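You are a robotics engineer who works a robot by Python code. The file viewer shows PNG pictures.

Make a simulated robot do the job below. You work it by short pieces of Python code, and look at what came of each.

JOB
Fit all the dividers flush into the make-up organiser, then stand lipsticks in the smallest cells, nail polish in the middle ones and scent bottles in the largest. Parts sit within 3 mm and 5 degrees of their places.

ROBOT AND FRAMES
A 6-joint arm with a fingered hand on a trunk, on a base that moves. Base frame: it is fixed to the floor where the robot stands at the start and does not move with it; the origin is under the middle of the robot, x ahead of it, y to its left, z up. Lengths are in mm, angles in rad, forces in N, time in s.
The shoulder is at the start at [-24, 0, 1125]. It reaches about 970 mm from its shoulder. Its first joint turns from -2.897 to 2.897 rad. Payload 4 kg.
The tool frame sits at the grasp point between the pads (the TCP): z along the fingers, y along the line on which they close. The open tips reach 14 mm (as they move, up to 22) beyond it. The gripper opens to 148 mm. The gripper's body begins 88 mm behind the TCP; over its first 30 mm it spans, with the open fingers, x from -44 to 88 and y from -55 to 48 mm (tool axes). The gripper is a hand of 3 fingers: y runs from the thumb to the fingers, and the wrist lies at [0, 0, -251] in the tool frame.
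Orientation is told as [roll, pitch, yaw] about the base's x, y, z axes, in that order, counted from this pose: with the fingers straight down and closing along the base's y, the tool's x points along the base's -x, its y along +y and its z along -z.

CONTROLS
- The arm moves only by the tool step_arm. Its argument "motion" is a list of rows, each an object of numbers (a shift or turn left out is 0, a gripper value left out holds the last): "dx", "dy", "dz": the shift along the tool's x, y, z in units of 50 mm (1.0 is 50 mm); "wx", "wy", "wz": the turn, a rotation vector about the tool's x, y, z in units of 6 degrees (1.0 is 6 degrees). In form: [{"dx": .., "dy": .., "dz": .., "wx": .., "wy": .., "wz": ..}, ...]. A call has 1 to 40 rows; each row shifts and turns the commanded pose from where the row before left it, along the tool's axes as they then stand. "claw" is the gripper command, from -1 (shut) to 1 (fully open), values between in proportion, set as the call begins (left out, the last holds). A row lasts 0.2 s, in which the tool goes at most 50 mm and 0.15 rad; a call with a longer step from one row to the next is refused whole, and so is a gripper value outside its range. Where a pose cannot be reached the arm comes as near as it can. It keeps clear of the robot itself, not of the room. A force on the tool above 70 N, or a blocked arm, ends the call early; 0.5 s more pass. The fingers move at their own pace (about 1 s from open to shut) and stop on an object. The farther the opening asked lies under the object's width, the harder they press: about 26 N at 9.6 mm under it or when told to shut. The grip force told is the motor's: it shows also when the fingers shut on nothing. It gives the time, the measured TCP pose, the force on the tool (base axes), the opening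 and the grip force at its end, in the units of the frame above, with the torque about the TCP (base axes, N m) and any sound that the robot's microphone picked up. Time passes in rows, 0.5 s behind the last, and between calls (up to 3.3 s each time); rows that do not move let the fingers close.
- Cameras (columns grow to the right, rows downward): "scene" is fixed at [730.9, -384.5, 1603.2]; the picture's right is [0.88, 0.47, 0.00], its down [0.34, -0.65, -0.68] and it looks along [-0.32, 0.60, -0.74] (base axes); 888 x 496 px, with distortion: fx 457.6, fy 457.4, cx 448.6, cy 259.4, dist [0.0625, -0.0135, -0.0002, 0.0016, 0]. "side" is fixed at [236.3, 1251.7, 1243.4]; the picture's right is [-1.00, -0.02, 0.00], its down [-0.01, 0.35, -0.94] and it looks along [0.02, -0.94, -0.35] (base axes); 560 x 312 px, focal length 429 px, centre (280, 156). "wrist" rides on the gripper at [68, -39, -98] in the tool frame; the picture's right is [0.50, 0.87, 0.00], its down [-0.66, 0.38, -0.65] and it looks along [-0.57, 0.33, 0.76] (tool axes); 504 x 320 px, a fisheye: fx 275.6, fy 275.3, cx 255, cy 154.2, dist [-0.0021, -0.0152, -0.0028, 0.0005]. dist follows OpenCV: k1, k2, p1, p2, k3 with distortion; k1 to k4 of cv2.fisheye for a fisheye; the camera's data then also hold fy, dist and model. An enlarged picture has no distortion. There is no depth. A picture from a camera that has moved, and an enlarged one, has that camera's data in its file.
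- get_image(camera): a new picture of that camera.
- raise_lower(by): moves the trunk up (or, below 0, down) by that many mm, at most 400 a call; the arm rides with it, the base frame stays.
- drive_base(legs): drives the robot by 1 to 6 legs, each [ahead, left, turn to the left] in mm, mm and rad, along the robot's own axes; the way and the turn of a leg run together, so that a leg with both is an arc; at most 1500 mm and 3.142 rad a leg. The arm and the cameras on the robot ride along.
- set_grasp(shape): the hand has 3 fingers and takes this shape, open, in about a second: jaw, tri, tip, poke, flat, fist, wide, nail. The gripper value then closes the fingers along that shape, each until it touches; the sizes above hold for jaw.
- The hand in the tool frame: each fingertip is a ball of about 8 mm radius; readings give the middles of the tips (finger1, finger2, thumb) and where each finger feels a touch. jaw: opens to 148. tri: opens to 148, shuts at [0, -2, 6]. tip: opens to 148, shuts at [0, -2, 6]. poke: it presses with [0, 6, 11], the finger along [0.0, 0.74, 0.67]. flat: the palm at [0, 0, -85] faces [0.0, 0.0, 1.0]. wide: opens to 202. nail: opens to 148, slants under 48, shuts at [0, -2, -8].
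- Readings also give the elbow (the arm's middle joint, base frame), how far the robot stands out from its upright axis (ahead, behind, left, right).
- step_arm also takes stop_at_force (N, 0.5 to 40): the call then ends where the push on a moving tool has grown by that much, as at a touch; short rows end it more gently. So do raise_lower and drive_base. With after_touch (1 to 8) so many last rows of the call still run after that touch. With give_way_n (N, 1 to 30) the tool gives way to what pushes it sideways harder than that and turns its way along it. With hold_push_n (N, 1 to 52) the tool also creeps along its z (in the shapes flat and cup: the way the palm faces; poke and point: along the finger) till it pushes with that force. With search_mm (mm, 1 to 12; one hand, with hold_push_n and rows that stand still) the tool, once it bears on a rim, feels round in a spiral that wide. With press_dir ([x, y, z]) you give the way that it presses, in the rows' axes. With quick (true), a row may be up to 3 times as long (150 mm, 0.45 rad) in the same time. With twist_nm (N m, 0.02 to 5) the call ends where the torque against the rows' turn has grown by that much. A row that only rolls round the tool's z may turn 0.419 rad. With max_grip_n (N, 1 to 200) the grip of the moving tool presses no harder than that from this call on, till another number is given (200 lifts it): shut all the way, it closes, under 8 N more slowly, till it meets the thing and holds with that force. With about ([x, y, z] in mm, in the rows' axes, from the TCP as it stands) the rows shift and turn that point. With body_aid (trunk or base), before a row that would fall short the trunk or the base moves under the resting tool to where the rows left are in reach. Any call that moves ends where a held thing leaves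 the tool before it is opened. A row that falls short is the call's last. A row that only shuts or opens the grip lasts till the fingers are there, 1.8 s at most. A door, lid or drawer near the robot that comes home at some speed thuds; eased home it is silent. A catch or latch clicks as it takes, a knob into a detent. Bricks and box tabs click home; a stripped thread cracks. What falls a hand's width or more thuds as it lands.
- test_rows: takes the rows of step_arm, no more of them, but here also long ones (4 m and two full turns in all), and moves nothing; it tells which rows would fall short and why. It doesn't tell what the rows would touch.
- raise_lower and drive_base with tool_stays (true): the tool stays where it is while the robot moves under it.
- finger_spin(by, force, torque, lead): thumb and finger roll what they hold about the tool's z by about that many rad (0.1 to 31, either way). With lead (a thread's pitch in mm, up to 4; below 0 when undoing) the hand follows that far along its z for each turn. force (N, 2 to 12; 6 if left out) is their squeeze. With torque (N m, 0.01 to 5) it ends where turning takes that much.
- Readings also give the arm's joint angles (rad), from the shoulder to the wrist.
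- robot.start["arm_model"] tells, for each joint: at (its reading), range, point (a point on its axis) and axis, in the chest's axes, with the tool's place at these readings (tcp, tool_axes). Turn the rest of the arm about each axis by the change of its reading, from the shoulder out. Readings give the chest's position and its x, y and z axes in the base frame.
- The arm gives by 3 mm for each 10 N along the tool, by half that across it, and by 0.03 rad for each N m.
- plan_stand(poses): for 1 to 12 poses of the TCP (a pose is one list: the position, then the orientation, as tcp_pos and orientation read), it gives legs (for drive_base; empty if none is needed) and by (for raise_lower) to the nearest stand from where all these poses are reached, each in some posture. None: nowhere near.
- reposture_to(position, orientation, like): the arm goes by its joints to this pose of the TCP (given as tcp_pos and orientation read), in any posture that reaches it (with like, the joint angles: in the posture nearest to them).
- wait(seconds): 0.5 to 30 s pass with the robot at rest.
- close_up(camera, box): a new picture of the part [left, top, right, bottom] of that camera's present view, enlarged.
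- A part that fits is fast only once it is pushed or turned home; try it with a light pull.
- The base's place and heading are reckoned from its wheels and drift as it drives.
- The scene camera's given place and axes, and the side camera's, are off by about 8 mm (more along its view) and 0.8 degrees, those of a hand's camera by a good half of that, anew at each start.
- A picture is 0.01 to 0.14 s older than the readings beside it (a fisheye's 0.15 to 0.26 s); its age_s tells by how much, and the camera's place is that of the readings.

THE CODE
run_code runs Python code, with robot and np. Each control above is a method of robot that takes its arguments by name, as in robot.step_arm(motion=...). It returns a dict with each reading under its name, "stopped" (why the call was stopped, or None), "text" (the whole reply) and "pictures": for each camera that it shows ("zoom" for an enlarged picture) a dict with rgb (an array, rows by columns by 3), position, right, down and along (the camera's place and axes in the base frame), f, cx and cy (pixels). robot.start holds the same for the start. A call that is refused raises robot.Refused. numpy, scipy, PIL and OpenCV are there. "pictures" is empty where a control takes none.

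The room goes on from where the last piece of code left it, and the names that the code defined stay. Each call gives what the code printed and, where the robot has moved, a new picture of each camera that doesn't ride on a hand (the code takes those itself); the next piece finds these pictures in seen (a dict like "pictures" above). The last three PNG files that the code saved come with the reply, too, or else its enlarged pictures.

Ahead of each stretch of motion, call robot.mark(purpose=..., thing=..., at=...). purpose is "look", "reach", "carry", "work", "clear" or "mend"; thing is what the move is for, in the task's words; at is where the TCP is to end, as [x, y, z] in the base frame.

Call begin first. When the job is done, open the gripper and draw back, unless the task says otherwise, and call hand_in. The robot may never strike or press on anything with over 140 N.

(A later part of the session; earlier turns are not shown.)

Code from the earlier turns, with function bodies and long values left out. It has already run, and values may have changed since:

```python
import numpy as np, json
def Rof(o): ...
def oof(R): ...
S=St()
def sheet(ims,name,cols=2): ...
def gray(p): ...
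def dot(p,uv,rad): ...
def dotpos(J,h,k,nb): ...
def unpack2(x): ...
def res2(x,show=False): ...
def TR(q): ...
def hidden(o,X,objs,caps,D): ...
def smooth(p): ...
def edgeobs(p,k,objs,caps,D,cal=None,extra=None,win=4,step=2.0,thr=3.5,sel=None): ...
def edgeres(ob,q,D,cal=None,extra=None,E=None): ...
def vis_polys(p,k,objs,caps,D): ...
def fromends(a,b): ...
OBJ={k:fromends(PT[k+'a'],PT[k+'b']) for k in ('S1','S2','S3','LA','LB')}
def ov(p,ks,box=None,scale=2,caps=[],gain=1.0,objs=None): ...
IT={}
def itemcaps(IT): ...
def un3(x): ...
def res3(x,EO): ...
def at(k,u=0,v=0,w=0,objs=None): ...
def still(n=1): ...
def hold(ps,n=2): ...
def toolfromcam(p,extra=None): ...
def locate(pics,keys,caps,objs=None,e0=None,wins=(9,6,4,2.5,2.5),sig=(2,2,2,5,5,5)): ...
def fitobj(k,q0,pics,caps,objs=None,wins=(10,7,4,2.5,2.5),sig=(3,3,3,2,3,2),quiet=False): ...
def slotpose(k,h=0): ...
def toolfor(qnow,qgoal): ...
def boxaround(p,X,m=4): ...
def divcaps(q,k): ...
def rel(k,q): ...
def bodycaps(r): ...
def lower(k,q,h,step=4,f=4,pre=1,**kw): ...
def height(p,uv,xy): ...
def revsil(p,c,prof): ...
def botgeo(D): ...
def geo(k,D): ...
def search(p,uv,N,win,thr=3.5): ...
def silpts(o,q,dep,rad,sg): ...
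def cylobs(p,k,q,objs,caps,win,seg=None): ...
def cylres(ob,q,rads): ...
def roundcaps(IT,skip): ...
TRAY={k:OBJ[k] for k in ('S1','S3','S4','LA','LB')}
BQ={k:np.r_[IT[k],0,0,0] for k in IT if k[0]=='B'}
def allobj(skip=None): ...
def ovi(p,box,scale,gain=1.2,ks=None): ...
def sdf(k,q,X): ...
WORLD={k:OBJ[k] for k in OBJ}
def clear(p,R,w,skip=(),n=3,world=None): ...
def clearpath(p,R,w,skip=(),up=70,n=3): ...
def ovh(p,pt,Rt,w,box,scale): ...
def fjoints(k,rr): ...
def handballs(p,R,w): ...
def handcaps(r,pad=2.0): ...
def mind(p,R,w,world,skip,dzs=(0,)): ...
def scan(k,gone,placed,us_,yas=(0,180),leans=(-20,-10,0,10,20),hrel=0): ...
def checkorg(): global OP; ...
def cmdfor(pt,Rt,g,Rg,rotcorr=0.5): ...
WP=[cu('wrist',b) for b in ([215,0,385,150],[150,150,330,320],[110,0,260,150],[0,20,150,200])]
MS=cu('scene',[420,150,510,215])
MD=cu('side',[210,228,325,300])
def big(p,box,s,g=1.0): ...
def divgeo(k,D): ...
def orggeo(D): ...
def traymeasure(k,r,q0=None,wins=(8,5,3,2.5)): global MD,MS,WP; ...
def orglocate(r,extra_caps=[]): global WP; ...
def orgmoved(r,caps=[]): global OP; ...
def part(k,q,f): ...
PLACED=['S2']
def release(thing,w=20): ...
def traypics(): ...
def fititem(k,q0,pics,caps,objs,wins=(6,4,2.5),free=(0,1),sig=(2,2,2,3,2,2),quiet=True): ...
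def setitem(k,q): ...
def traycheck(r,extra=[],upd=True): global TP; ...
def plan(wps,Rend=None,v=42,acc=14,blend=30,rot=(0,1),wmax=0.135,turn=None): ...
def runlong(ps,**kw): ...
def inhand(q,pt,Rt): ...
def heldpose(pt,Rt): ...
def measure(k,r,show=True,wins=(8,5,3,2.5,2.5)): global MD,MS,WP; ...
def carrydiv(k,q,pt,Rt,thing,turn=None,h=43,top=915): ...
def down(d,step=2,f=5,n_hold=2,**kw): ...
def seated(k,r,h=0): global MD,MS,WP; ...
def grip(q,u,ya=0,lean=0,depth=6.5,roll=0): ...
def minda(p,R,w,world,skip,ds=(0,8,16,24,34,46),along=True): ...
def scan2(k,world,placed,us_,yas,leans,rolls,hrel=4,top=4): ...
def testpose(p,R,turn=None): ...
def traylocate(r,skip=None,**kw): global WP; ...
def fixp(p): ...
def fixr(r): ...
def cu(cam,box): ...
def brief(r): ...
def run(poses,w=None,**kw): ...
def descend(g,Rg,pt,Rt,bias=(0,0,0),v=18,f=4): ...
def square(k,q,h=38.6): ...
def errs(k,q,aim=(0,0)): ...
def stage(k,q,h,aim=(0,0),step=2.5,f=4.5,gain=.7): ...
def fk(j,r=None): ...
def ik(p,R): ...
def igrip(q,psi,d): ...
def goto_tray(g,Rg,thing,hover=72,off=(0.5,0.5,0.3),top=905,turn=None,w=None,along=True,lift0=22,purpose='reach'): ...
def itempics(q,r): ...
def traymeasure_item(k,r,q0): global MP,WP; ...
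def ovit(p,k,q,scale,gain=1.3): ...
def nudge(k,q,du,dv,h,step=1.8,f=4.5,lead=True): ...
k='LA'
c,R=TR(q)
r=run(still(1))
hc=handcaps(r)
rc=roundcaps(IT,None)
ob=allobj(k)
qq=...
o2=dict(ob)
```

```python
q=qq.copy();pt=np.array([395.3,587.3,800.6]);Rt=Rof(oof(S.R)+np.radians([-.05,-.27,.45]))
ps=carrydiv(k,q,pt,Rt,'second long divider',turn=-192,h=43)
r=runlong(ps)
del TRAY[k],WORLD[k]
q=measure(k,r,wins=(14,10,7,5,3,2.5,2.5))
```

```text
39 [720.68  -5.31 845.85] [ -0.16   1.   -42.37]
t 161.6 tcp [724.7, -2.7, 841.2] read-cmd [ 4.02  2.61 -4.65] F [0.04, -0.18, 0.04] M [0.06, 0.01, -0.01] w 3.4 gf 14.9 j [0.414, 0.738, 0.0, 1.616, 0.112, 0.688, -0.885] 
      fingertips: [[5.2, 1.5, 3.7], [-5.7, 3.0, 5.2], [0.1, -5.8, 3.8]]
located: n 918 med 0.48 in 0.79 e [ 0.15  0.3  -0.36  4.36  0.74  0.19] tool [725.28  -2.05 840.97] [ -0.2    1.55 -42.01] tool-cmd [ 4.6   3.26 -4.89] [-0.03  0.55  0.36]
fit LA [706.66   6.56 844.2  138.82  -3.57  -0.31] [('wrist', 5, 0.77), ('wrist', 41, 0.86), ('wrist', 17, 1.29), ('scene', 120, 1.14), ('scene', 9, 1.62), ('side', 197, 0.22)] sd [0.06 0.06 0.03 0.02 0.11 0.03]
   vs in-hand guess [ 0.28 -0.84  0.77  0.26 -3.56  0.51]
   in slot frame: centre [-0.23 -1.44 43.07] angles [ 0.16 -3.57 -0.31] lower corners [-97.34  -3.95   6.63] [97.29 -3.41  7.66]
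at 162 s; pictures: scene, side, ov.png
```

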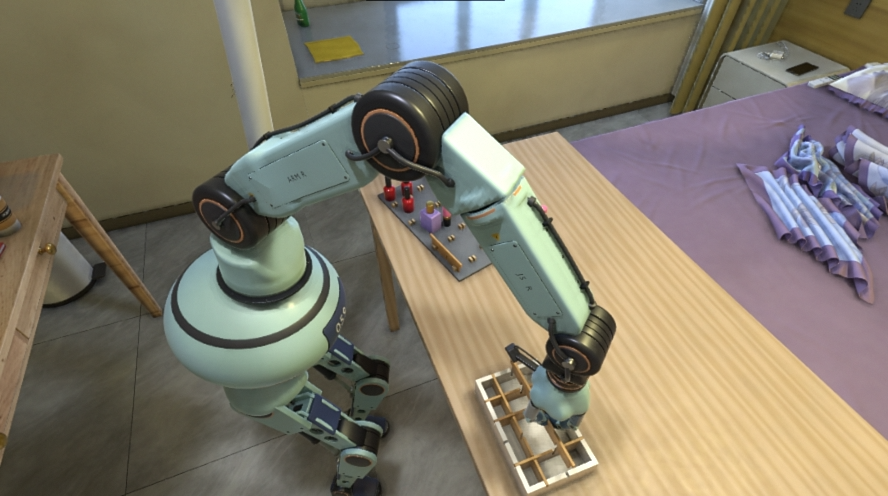

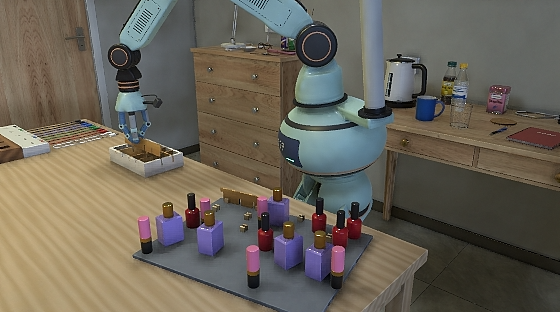

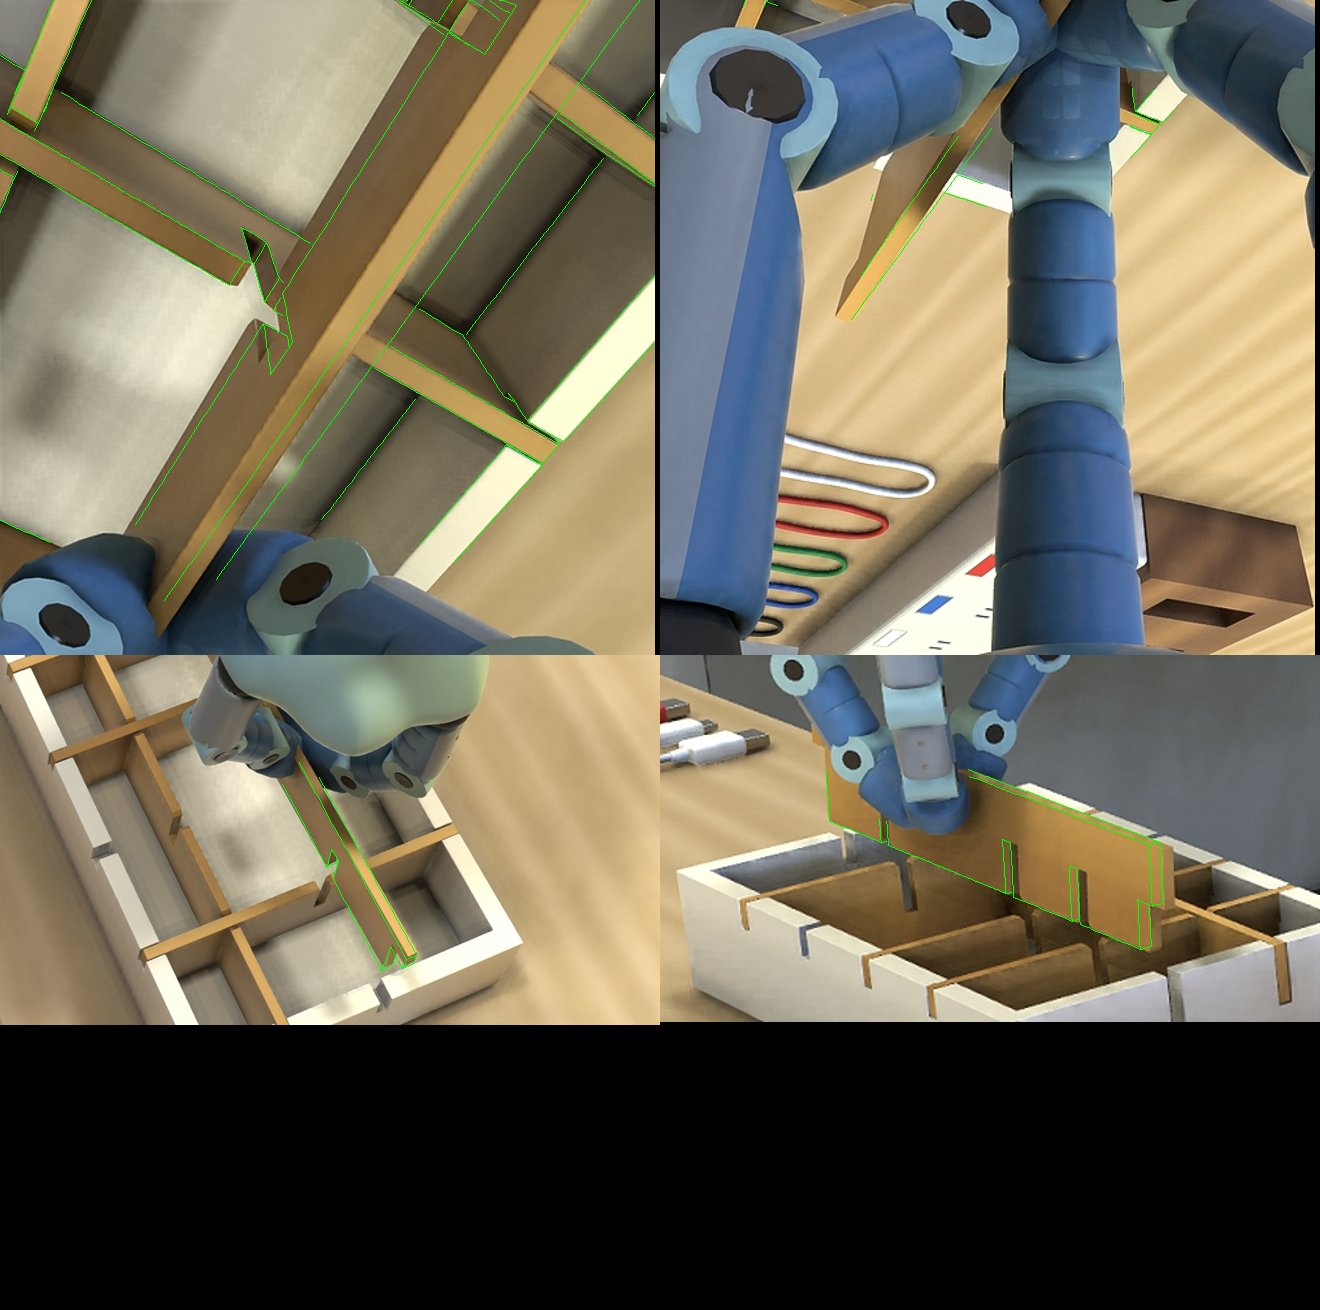

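```python
hc=handcaps(r);oo={j:OBJ[j] for j in ['O']+PLACED};c,R=TR(slotpose(k));qb=q.copy()
for dv,dy,tu,tv in [(2,1.5,0,0),(2.5,2,-2,-.3),(3,2,2,-.3),(2,1,-3,0)]:
    q0=qb+np.r_[R@[0,dv,0],dy,0,0];q0[4]=tu;q0[5]=tv
    qq=fitobj(k,q0,WP+MS+[MD],[hc]*4+[hc+bodycaps(r)]*len(MS)+[hc],oo,wins=(14,10,7,5,3,2.5));rel(k,qq)
```

```text
fit LA [705.31   5.28 844.25 140.17  -4.26  -0.16] [('wrist', 129, 0.4), ('wrist', 65, 0.82), ('wrist', 11, 0.17), ('wrist', 62, 0.19), ('scene', 147, 0.64), ('scene', 72, 0.56), ('side', 154, 0.52)] sd [0.03 0.03 0.05 0.01 0.03 0.04]
   in slot frame: centre [-0.05  0.41 43.13] angles [ 1.5  -4.26 -0.16] lower corners [-97.17  -4.81   6.96] [97.4   0.29  7.49]
fit LA [705.31   5.25 844.31 140.18  -4.26  -0.19] [('wrist', 128, 0.42), ('wrist', 65, 0.82), ('wrist', 11, 0.16), ('wrist', 62, 0.18), ('scene', 147, 0.65), ('scene', 70, 0.56), ('side', 161, 0.52)] sd [0.03 0.03 0.05 0.01 0.03 0.04]
   in slot frame: centre [-0.08  0.43 43.19] angles [ 1.51 -4.26 -0.19] lower corners [-97.17  -4.81   6.96] [97.4   0.33  7.61]
fit LA [706.18   5.07 843.11 140.54   0.65  -1.03] [('wrist', 80, 0.31), ('wrist', 58, 0.69), ('wrist', 3, 0.15), ('wrist', 44, 0.44), ('scene', 102, 0.62), ('scene', 42, 1.06), ('side', 122, 0.71)] sd [0.04 0.03 0.05 0.02 0.19 0.05]
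   in slot frame: centre [-0.84 -0.   41.98] angles [ 1.88  0.65 -1.03] lower corners [-97.46  -2.76   4.24] [97.04  3.61  7.75]
fit LA [705.26   5.76 843.35 139.98  -4.13   0.49] [('wrist', 131, 0.32), ('wrist', 65, 1.06), ('wrist', 9, 0.08), ('wrist', 66, 0.35), ('scene', 144, 0.41), ('scene', 72, 0.59), ('side', 239, 0.24)] sd [0.02 0.02 0.02 0.01 0.04 0.02]
   in slot frame: centre [ 0.3   0.09 42.22] angles [ 1.32 -4.13  0.49] lower corners [-97.23  -4.75   7.15] [97.34 -0.27  5.48]
at 162 s; pictures: none, as the robot has not moved
```

```python
qf=fitobj(k,qq,MS+[MD],[hc+bodycaps(r)]*len(MS)+[hc],oo,wins=(10,7,5,3,2.5));rel(k,qf)
qw=fitobj(k,qq,WP,[hc]*4,oo,wins=(10,7,5,3,2.5));rel(k,qw)
o2=dict(oo);o2[k]=qf
sheet([ov(WP[0],list(o2),None,1.3,hc,1.3,o2),ov(WP[1],list(o2),None,1.3,hc,1.3,o2),ov(MS[0],[k],None,660/888,hc+bodycaps(r),1,o2),ov(MD,[k],None,660/560,hc,1.2,o2)],'ov.png')
print([ (p.get('age_s'),p.keys()) for p in WP[:1]])
```

```text
fit LA [705.19   6.03 843.41 139.98  -3.97   0.45] [('scene', 141, 0.15), ('scene', 72, 0.3), ('side', 241, 0.23)] sd [0.05 0.04 0.03 0.01 0.05 0.03]
   in slot frame: centre [ 0.54 -0.07 42.28] angles [ 1.31 -3.97  0.45] lower corners [-96.98  -4.79   7.14] [97.6  -0.34  5.61]
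fit LA [705.52   6.08 841.96 139.88  -3.99   0.53] [('wrist', 128, 0.23), ('wrist', 62, 0.31), ('wrist', 9, 0.33), ('wrist', 68, 0.36)] sd [0.11 0.11 0.27 0.08 0.06 0.22]
   in slot frame: centre [ 0.32 -0.33 40.83] angles [ 1.21 -3.99  0.53] lower corners [-97.25  -4.89   5.82] [97.33 -0.78  4.02]
[(0.191, dict_keys(['position', 'right', 'down', 'along', 'f', 'cx', 'cy', 'age_s', 'rgb', 'cam', 'Rg', 'sm', 'extra']))]
at 162 s; pictures: ov.png
```

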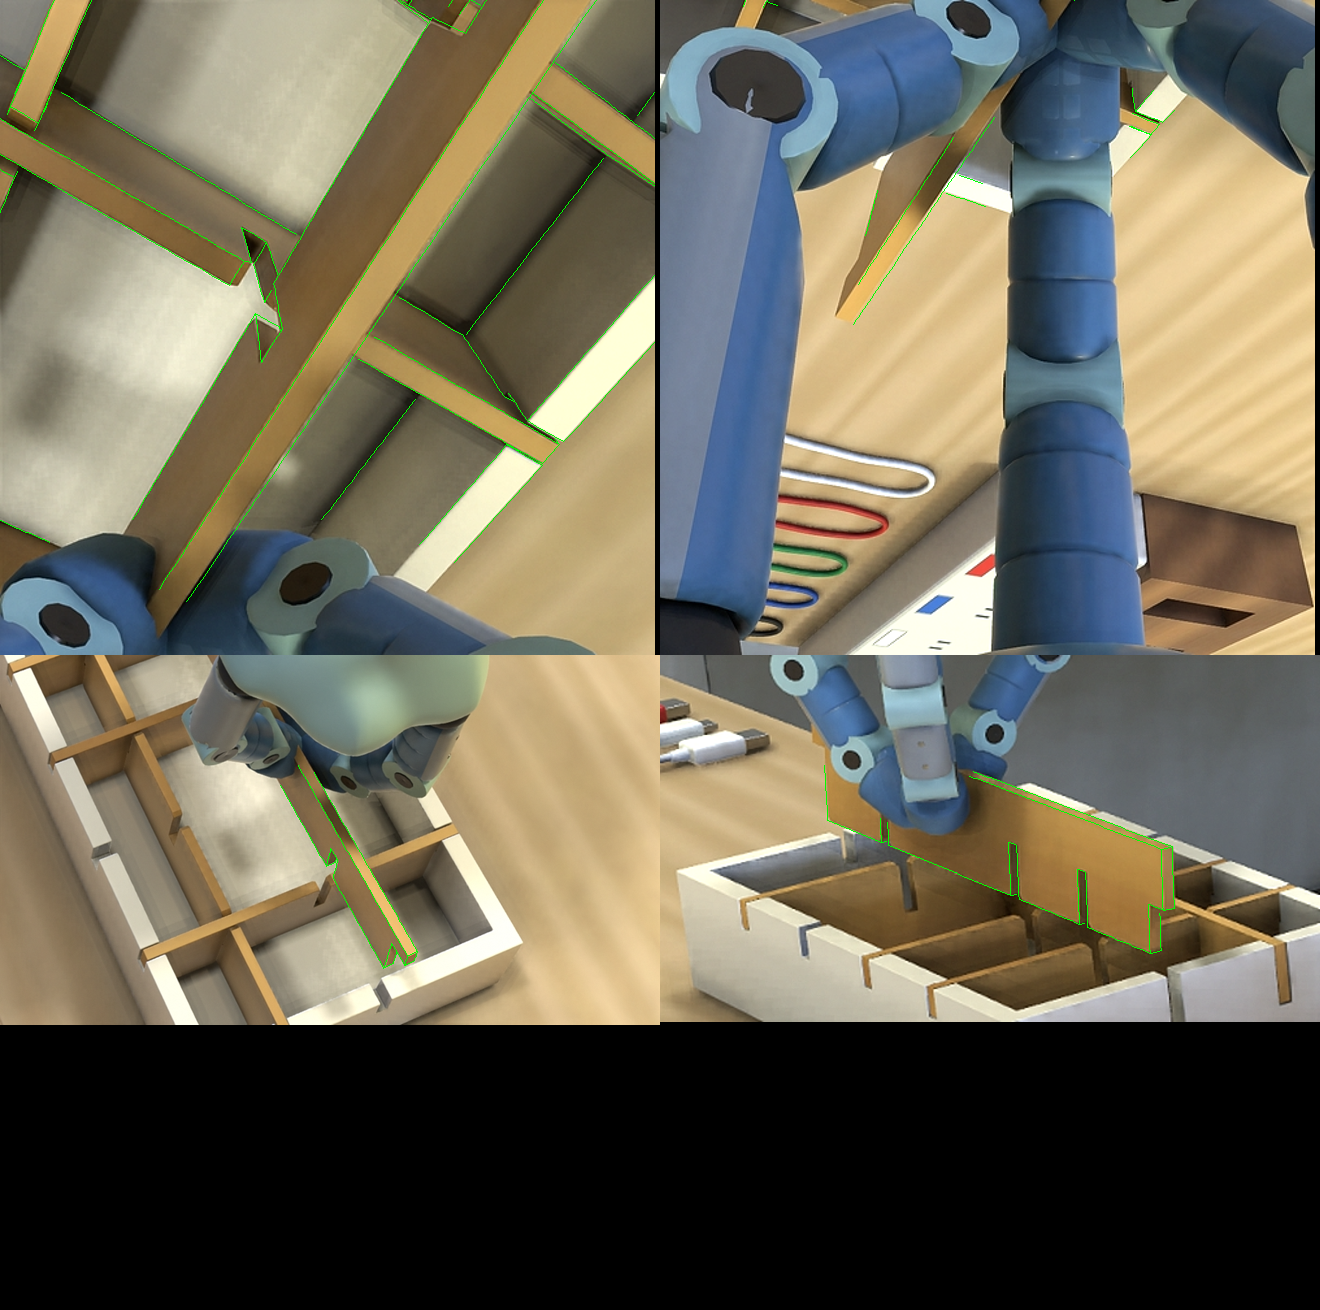

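```python
inhand(qf,*S.tool)
q=measure(k,r,show=False)
robot.mark(purpose='carry',thing='second long divider',at=(S.p-[0,0,42]).tolist())
r,q=square(k,q)
```

```text
located: n 954 med 0.46 in 0.76 e [ 0.18  0.21 -0.26  4.93  1.15  0.56] tool [725.27  -2.05 841.02] [ -0.19   1.59 -41.99] tool-cmd [ 4.59  3.26 -4.83] [-0.03  0.59  0.38]
fit LA [705.26   5.78 843.32 139.99  -4.12   0.48] [('wrist', 131, 0.38), ('wrist', 64, 1.02), ('wrist', 9, 0.05), ('wrist', 65, 0.33), ('scene', 140, 0.33), ('scene', 70, 0.76), ('side', 242, 0.19)] sd [0.02 0.02 0.02 0.01 0.04 0.02]
   vs in-hand guess [ 0.09 -0.25 -0.16 -0.01 -0.14  0.07]
   in slot frame: centre [ 0.31  0.07 42.19] angles [ 1.32 -4.12  0.48] lower corners [-97.22  -4.77   7.1 ] [97.35 -0.28  5.47]
t 162.7 tcp [725.6, -3.9, 837.9] read-cmd [ 4.78  1.8  -4.1 ] F [0.06, -0.09, -0.05] M [0.02, 0.0, 0.02] w 3.4 gf 15.2 j [0.393, 0.775, 0.0, 1.552, 0.028, 0.768, -0.775] 
      fingertips: [[5.2, 1.5, 3.7], [-5.7, 3.0, 5.2], [0.1, -5.8, 3.8]]
located: n 1053 med 0.43 in 0.77 e [ 0.37  1.34 -0.9   3.32  1.34  1.87] tool [726.11  -2.77 837.12] [ -4.43   1.72 -43.41] tool-cmd [ 5.29  2.93 -4.88] [-0.13  0.4   0.38]
fit LA [706.4    5.58 839.99 138.7   -0.03   0.28] [('wrist', 132, 0.27), ('wrist', 63, 0.9), ('wrist', 9, 0.06), ('wrist', 64, 0.35), ('scene', 139, 0.36), ('scene', 96, 0.84), ('side', 251, 0.18)] sd [0.02 0.02 0.03 0.01 0.03 0.02]
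   vs in-hand guess [-0.02 -0.07 -0.02 -0.02 -0.14  0.08]
   in slot frame: centre [-0.68 -0.54 38.87] angles [ 0.04 -0.03  0.28] lower corners [-98.17  -0.62   3.35] [96.46 -0.5   2.39]
at 163 s; pictures: scene, side, 704_zoom.png, 705_zoom.png, 706_zoom.png
```

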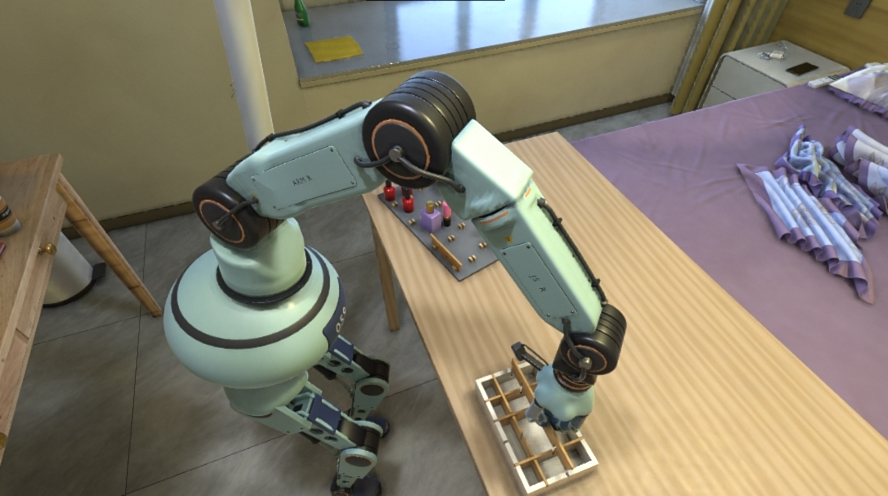

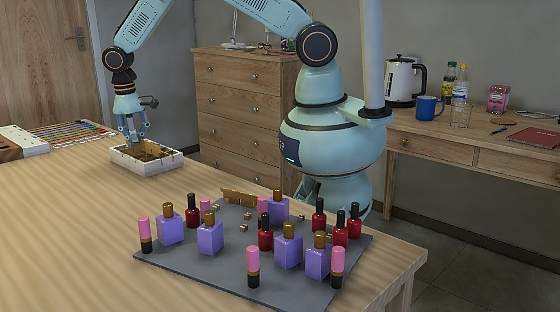

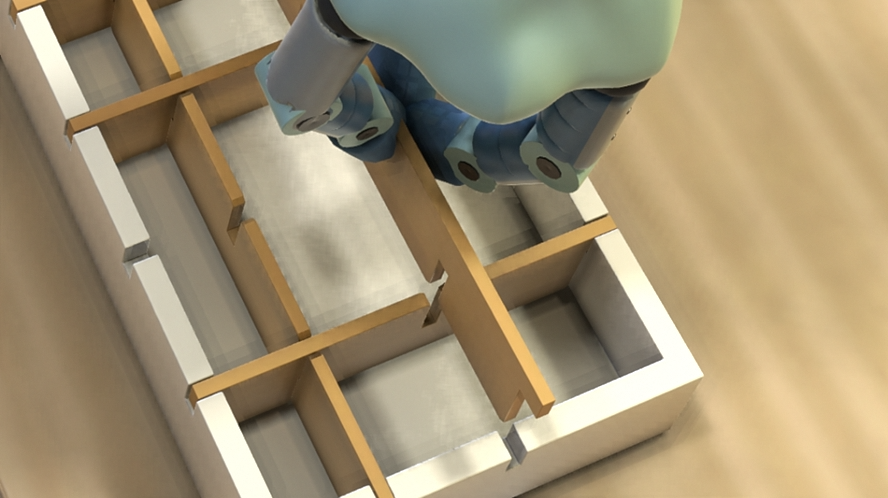

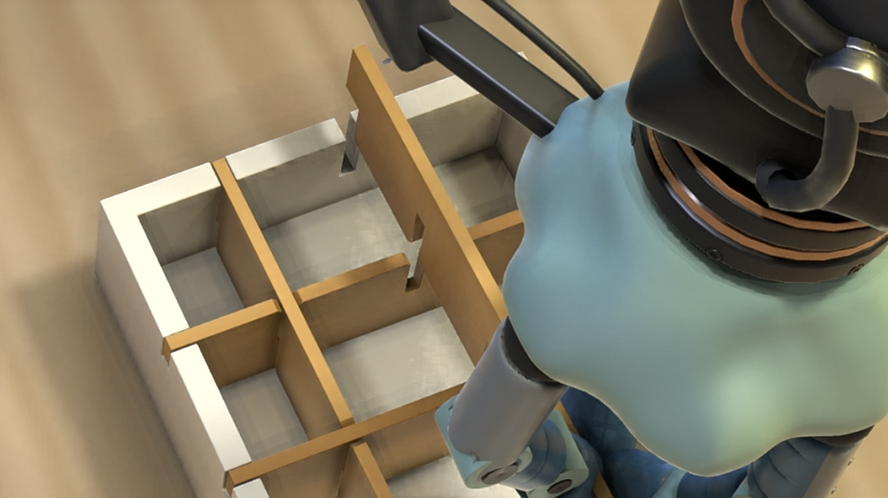

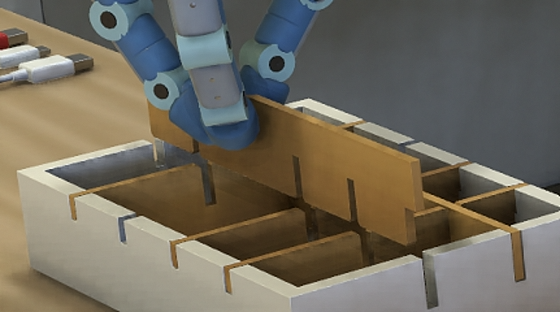

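```python
r,q,e=stage(k,q,22.0,(0,0),step=3,gain=.85)
qf=fitobj(k,q,MS+[MD],[handcaps(r)+bodycaps(r)]*len(MS)+[handcaps(r)],oo,wins=(5,3,2.5));rel(k,qf);print(errs(k,qf))
```

```text
t 164.7 tcp [723.3, -4.2, 821.6] read-cmd [ 3.2   1.47 -3.53] F [0.08, 0.16, 0.09] M [0.02, -0.01, -0.01] w 3.4 gf 15.1 j [0.396, 0.805, 0.0, 1.55, 0.04, 0.744, -0.789] 
      fingertips: [[5.2, 1.5, 3.7], [-5.7, 3.0, 5.2], [0.1, -5.8, 3.8]]
located: n 989 med 0.47 in 0.76 e [ 0.46 -0.21 -0.97  2.28 -2.44 -0.68] tool [724.53  -3.51 821.08] [ -4.26   2.08 -43.44] tool-cmd [ 4.43  2.16 -4.05] [0.05 0.51 0.35]
fit LA [704.7    4.82 824.01 138.68  -0.42  -0.21] [('wrist', 122, 0.29), ('wrist', 65, 0.3), ('wrist', 9, 0.27), ('wrist', 66, 0.44), ('scene', 128, 0.18), ('scene', 78, 0.18), ('side', 163, 0.31)] sd [0.03 0.02 0.04 0.01 0.03 0.04]
   vs in-hand guess [-0.13 -0.02 -0.05  0.02 -0.21 -0.14]
   in slot frame: centre [ 0.1   1.16 22.88] angles [ 0.02 -0.42 -0.21] lower corners [-97.09   0.86 -13.48] [ 97.55   0.92 -12.76]
   errs u, v ends [0.19 1.05 1.12]
fit LA [704.63   4.96 824.   138.7   -0.26  -0.25] [('scene', 122, 0.18), ('scene', 78, 0.13), ('side', 164, 0.28)] sd [0.04 0.04 0.05 0.02 0.05 0.04]
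   in slot frame: centre [ 0.25  1.1  22.88] angles [ 0.04 -0.26 -0.25] lower corners [-96.91   0.88 -13.54] [ 97.72   1.   -12.7 ]
(np.float64(0.3570047404082043), np.float64(0.988555742349234), np.float64(1.1225350143217536))
at 165 s; pictures: scene, side, 716_zoom.png, 717_zoom.png, 718_zoom.png
```

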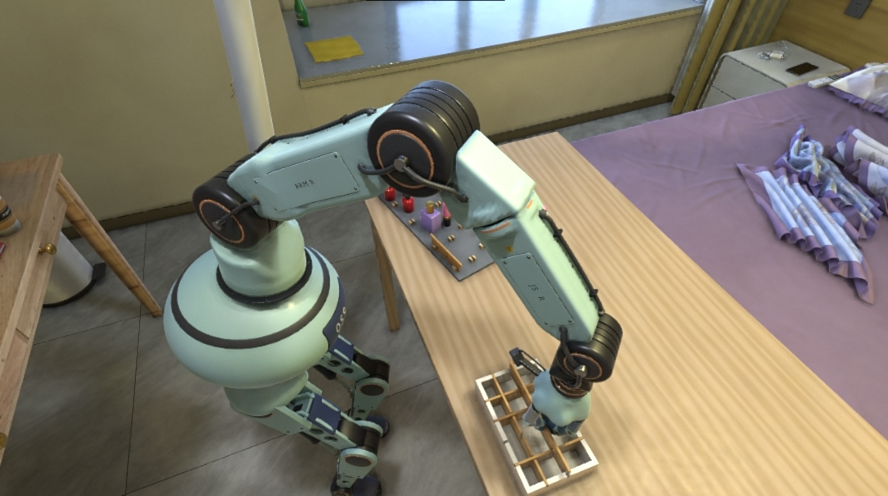

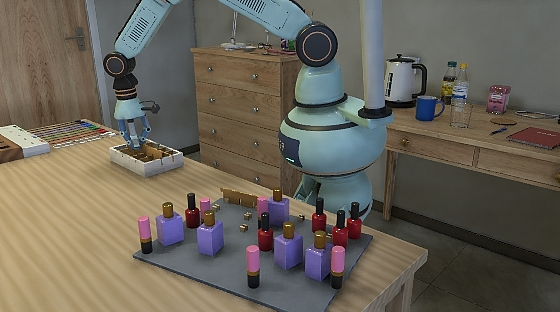

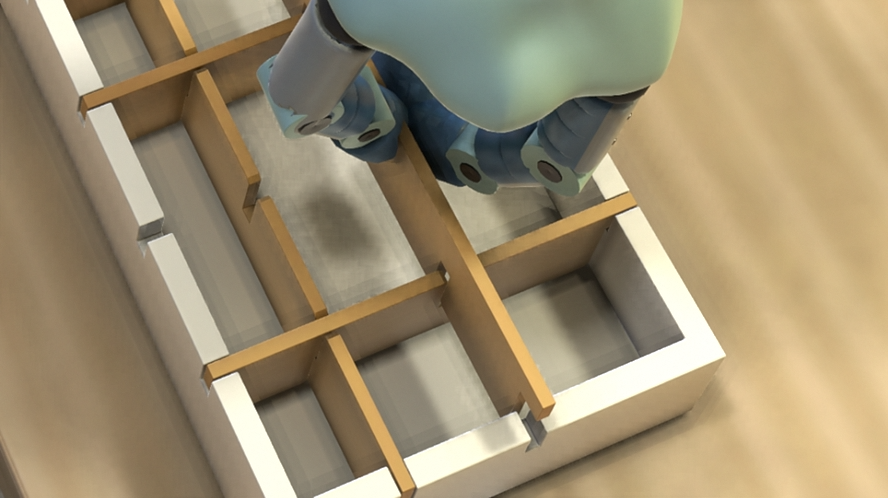

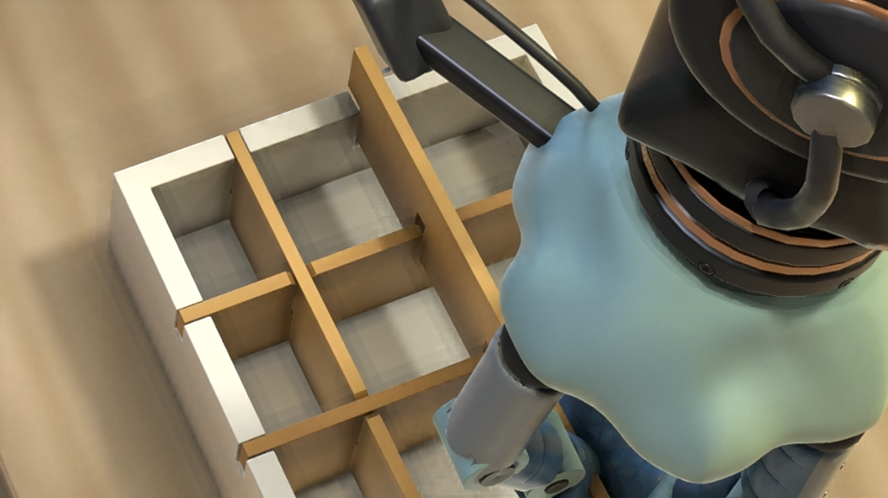

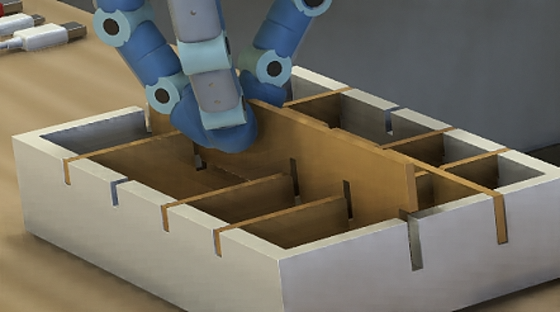

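```python
r,q,e=nudge(k,q,-0.2,-0.95,20.6)
```

```text
t 165.9 tcp [723.8, -3.6, 818.6] read-cmd [ 2.93  1.49 -4.25] F [0.02, -0.22, -0.04] M [0.0, 0.01, -0.01] w 3.4 gf 15.2 j [0.394, 0.812, 0.0, 1.545, 0.04, 0.742, -0.789] 
      fingertips: [[5.2, 1.5, 3.7], [-5.7, 3.0, 5.2], [0.1, -5.8, 3.8]]
located: n 975 med 0.46 in 0.78 e [-0.83 -0.23 -0.38  3.8  -1.07 -0.06] tool [725.26  -3.09 818.05] [ -4.23   2.09 -43.44] tool-cmd [ 4.39  2.   -4.79] [0.08 0.53 0.35]
fit LA [705.48   5.22 821.01 138.67  -0.47  -0.22] [('wrist', 121, 0.33), ('wrist', 64, 0.31), ('wrist', 8, 0.12), ('wrist', 63, 0.37), ('scene', 124, 0.2), ('scene', 80, 0.55), ('side', 166, 0.15)] sd [0.03 0.02 0.04 0.01 0.03 0.04]
   vs in-hand guess [ 0.05 -0.02  0.02 -0.02 -0.02  0.  ]
   in slot frame: centre [-0.23  0.34 19.88] angles [-0.   -0.47 -0.22] lower corners [-97.4    0.05 -16.49] [ 97.23   0.05 -15.74]
   errs u, v ends [-0.13  0.26  0.26] h 19.9
at 166 s; pictures: scene, side, 728_zoom.png, 729_zoom.png, 730_zoom.png
```

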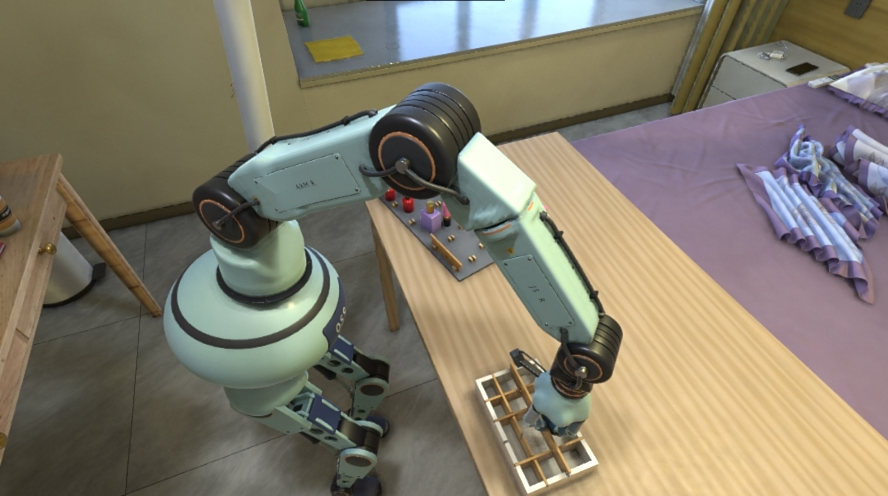

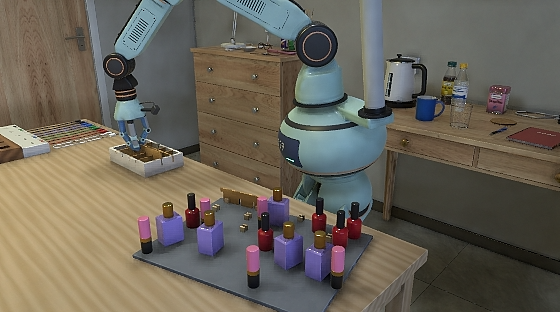

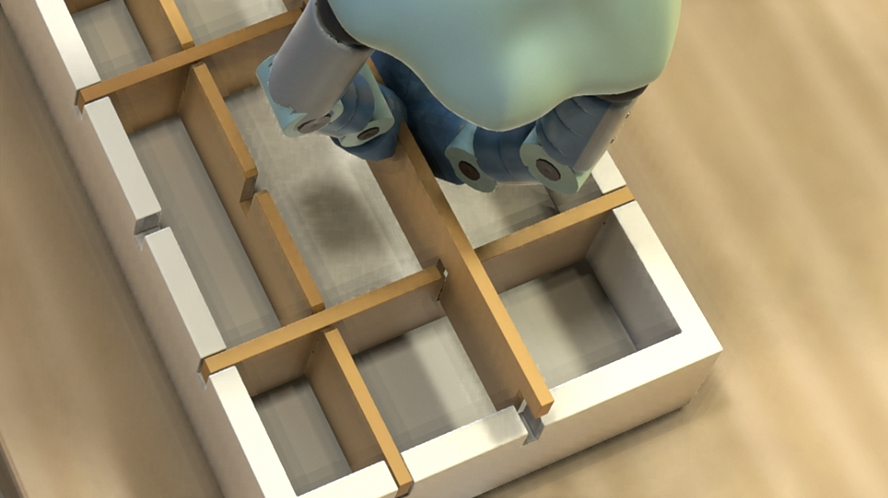

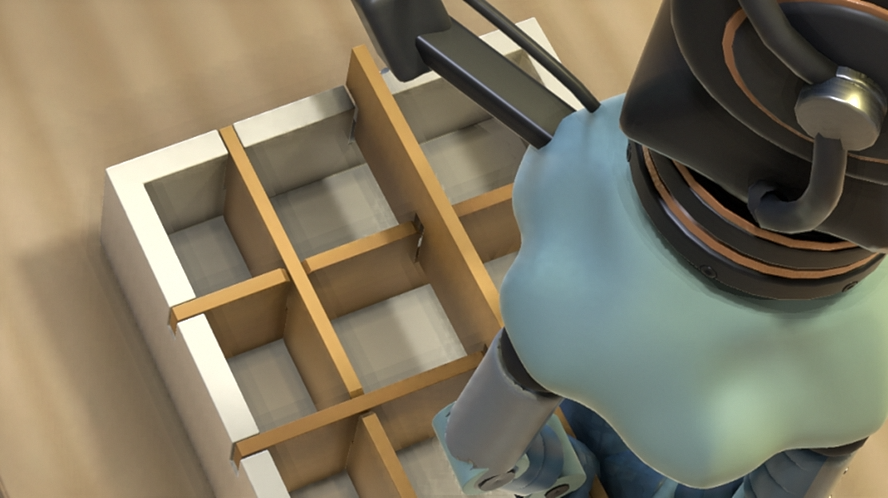

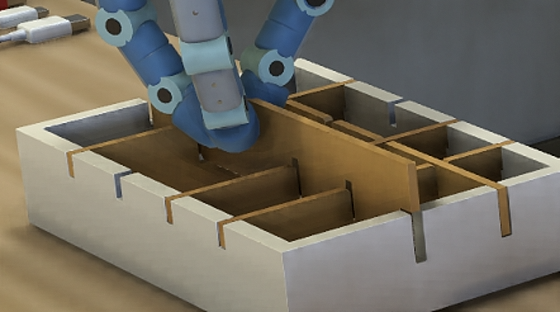

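```python
r,q,e=nudge(k,q,0.05,-0.12,11.3)
```

```text
t 167.5 tcp [724.1, -2.9, 810.5] read-cmd [ 3.18  2.06 -3.77] F [0.05, 0.01, -0.63] M [-0.01, 0.0, -0.03] w 3.4 gf 14.9 j [0.393, 0.829, 0.0, 1.539, 0.04, 0.73, -0.787] 
      fingertips: [[5.2, 1.5, 3.7], [-5.7, 3.0, 5.2], [0.1, -5.8, 3.8]]
located: n 927 med 0.48 in 0.7 e [ 0.38 -0.86 -0.85  0.46  1.61 -0.04] tool [725.55  -2.21 810.  ] [ -4.34   2.08 -43.47] tool-cmd [ 4.64  2.76 -4.27] [-0.03  0.52  0.32]
fit LA [705.64   5.93 812.72 138.86  -1.08  -0.01] [('wrist', 116, 0.31), ('wrist', 64, 0.21), ('wrist', 6, 0.35), ('wrist', 58, 0.42), ('scene', 114, 0.23), ('scene', 77, 0.22), ('side', 131, 0.12)] sd [0.03 0.02 0.04 0.01 0.03 0.04]
   vs in-hand guess [-0.14 -0.19 -0.24  0.23 -0.72  0.2 ]
   in slot frame: centre [ 0.12 -0.29 11.59] angles [ 0.2  -1.08 -0.01] lower corners [-97.18  -1.3  -24.42] [ 97.45  -0.63 -24.38]
   errs u, v ends [ 0.13 -0.83 -0.13] h 11.6
at 168 s; pictures: scene, side, 740_zoom.png, 741_zoom.png, 742_zoom.png
```

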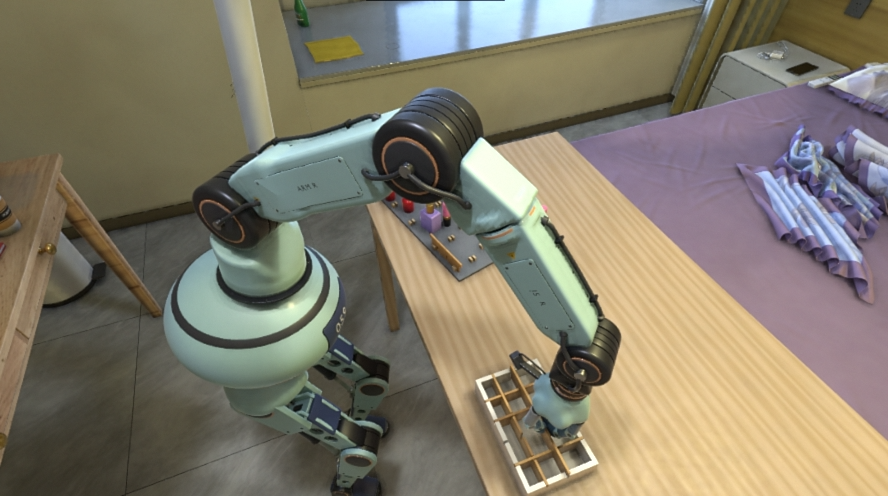

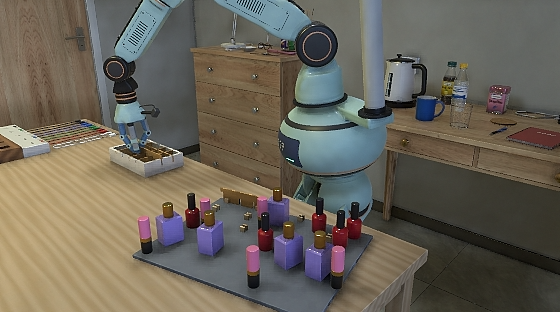

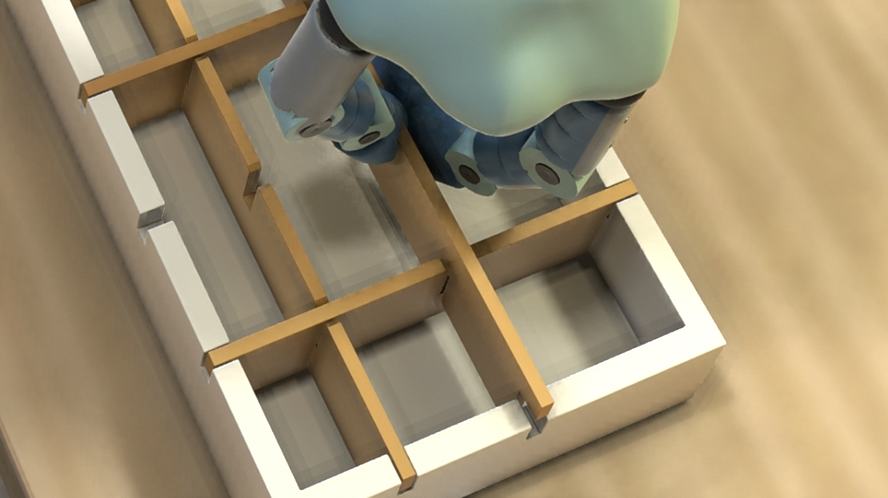

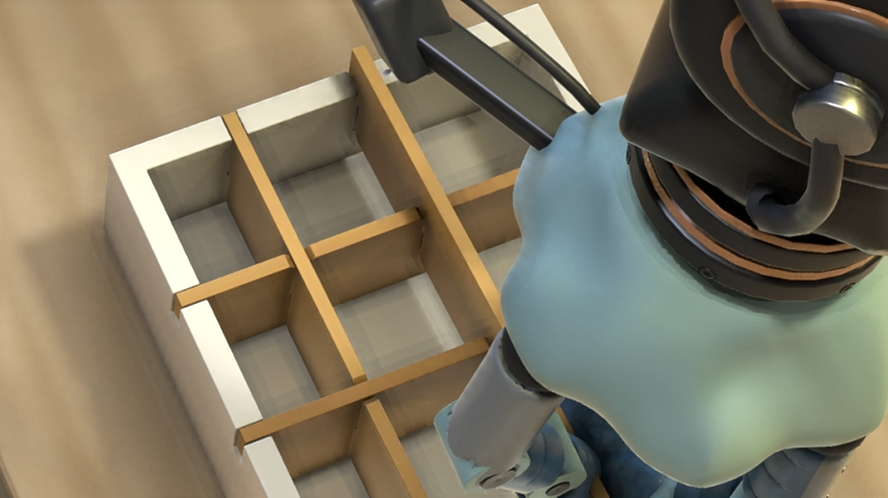

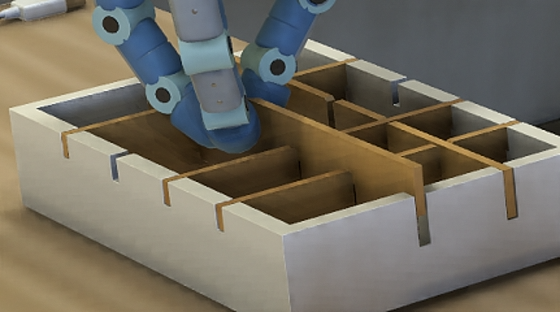

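```python
r,q,e=nudge(k,q,-0.1,0.7,2.0)
```

```text
t 169.6 tcp [724.1, -4.9, 803.1] read-cmd [ 3.57  0.66 -1.57] F [-0.9, 0.7, 2.2] M [-0.02, 0.03, 0.01] w 3.7 gf 14.6 j [0.393, 0.84, 0.0, 1.541, 0.04, 0.717, -0.787] STOP stopped in row 8: the force on the tool changed by as much as was aske
      fingertips: [[5.2, 1.5, 3.7], [-5.7, 3.0, 5.2], [0.1, -5.8, 3.8]]
located: n 934 med 0.76 in 0.52 e [ 1.7   0.11 -0.07  1.01  2.47  1.36] tool [724.31  -2.44 803.62] [ -4.49   2.05 -43.48] tool-cmd [0.21 2.46 0.52] [-0.18  0.49  0.31]
fit LA [704.24   6.05 806.08 138.51  -1.28   2.54] [('wrist', 115, 0.28), ('wrist', 80, 0.25), ('wrist', 9, 0.22), ('wrist', 54, 0.37), ('scene', 109, 0.26), ('scene', 69, 0.76), ('side', 93, 0.37)] sd [0.04 0.03 0.05 0.02 0.04 0.07]
   vs in-hand guess [-0.17  0.35 -0.27 -0.34 -0.35  2.52]
   in slot frame: centre [1.26 0.54 4.95] angles [-0.15 -1.28  2.54] lower corners [-97.56  -0.01 -26.69] [ 96.89  -0.52 -35.31]
   errs u, v ends [0.15 0.58 0.05] h 5.0
at 170 s; pictures: scene, side, 752_zoom.png, 753_zoom.png, 754_zoom.png
```

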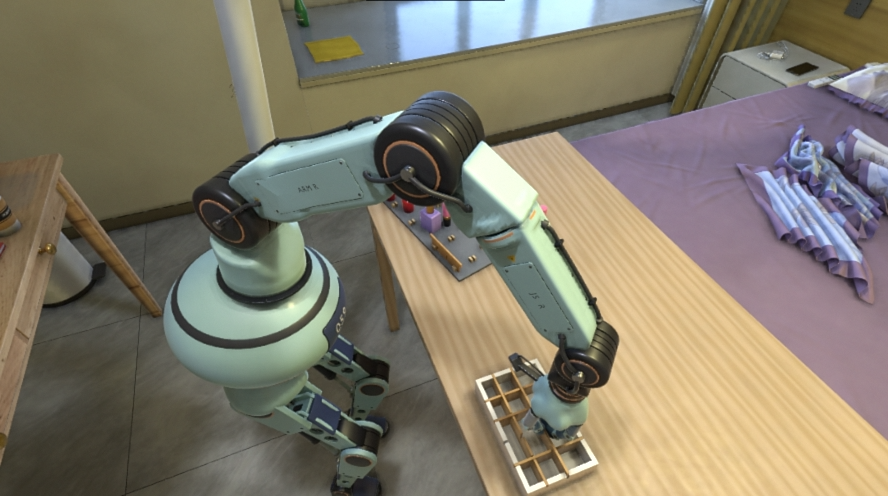

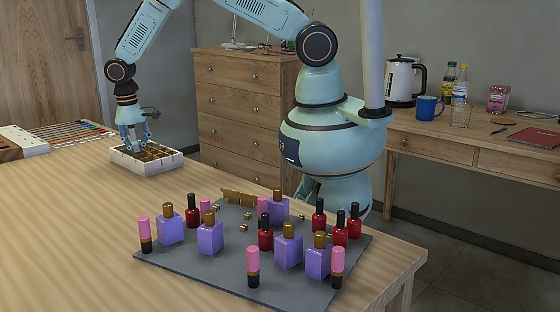

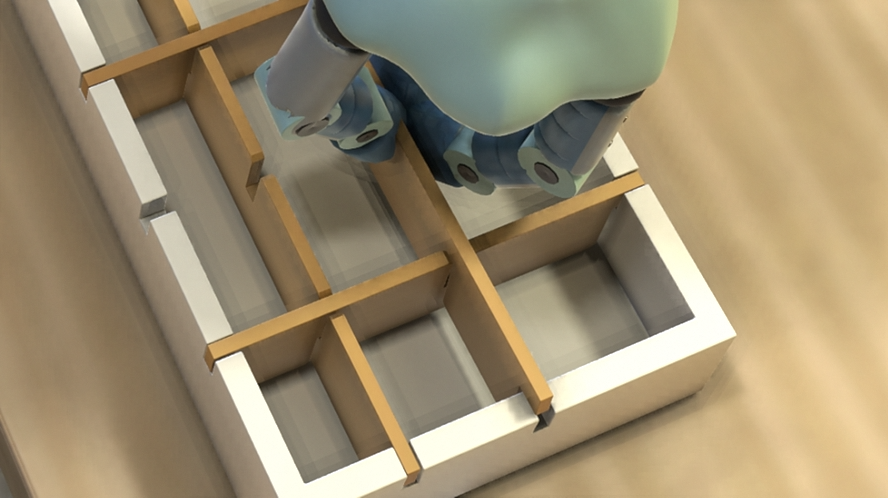

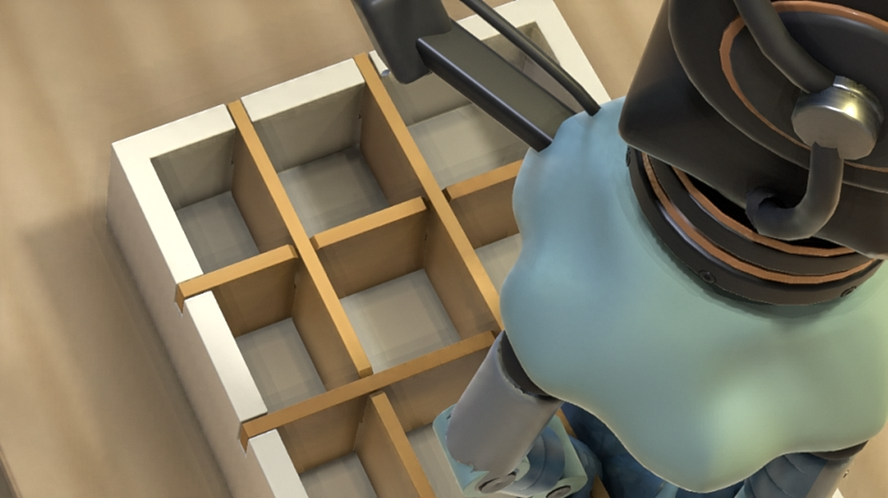

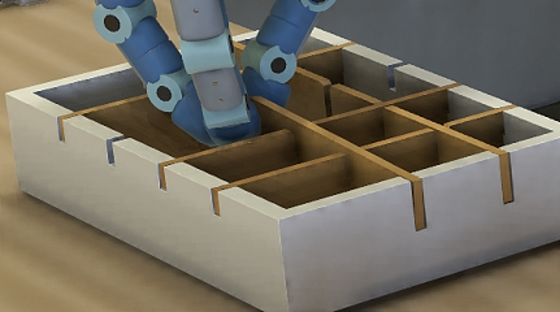

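```python
r,q,e=nudge(k,q,0.0,-0.65,2.6,step=1.2)
```

```text
t 170.8 tcp [724.1, -4.8, 802.7] read-cmd [ 3.16 -1.35 -2.46] F [-0.04, -0.31, 5.59] M [-0.02, 0.03, -0.04] w 3.7 gf 14.8 j [0.393, 0.84, 0.0, 1.539, 0.04, 0.717, -0.785] 
      fingertips: [[5.2, 1.5, 3.7], [-5.7, 3.0, 5.2], [0.1, -5.8, 3.8]]
located: n 935 med 0.77 in 0.53 e [ 1.58  0.04 -0.08  1.5   1.86  1.46] tool [724.36  -2.38 803.26] [ -4.46   2.03 -43.48] tool-cmd [ 3.42  1.06 -1.91] [-0.15  0.47  0.31]
fit LA [704.42   5.9  806.21 138.44  -1.26   2.81] [('wrist', 121, 0.32), ('wrist', 85, 0.26), ('wrist', 10, 0.37), ('wrist', 56, 0.42), ('scene', 115, 0.3), ('scene', 74, 0.73), ('side', 128, 0.13)] sd [0.03 0.02 0.05 0.02 0.04 0.04]
   vs in-hand guess [ 0.14 -0.2   0.51 -0.08  0.05  0.25]
   in slot frame: centre [1.02 0.53 5.09] angles [-0.23 -1.26  2.81] lower corners [-97.94   0.14 -26.1 ] [ 96.46  -0.64 -35.62]
   errs u, v ends [-0.2   0.72 -0.09] h 5.1
at 171 s; pictures: scene, side, 764_zoom.png, 765_zoom.png, 766_zoom.png
```

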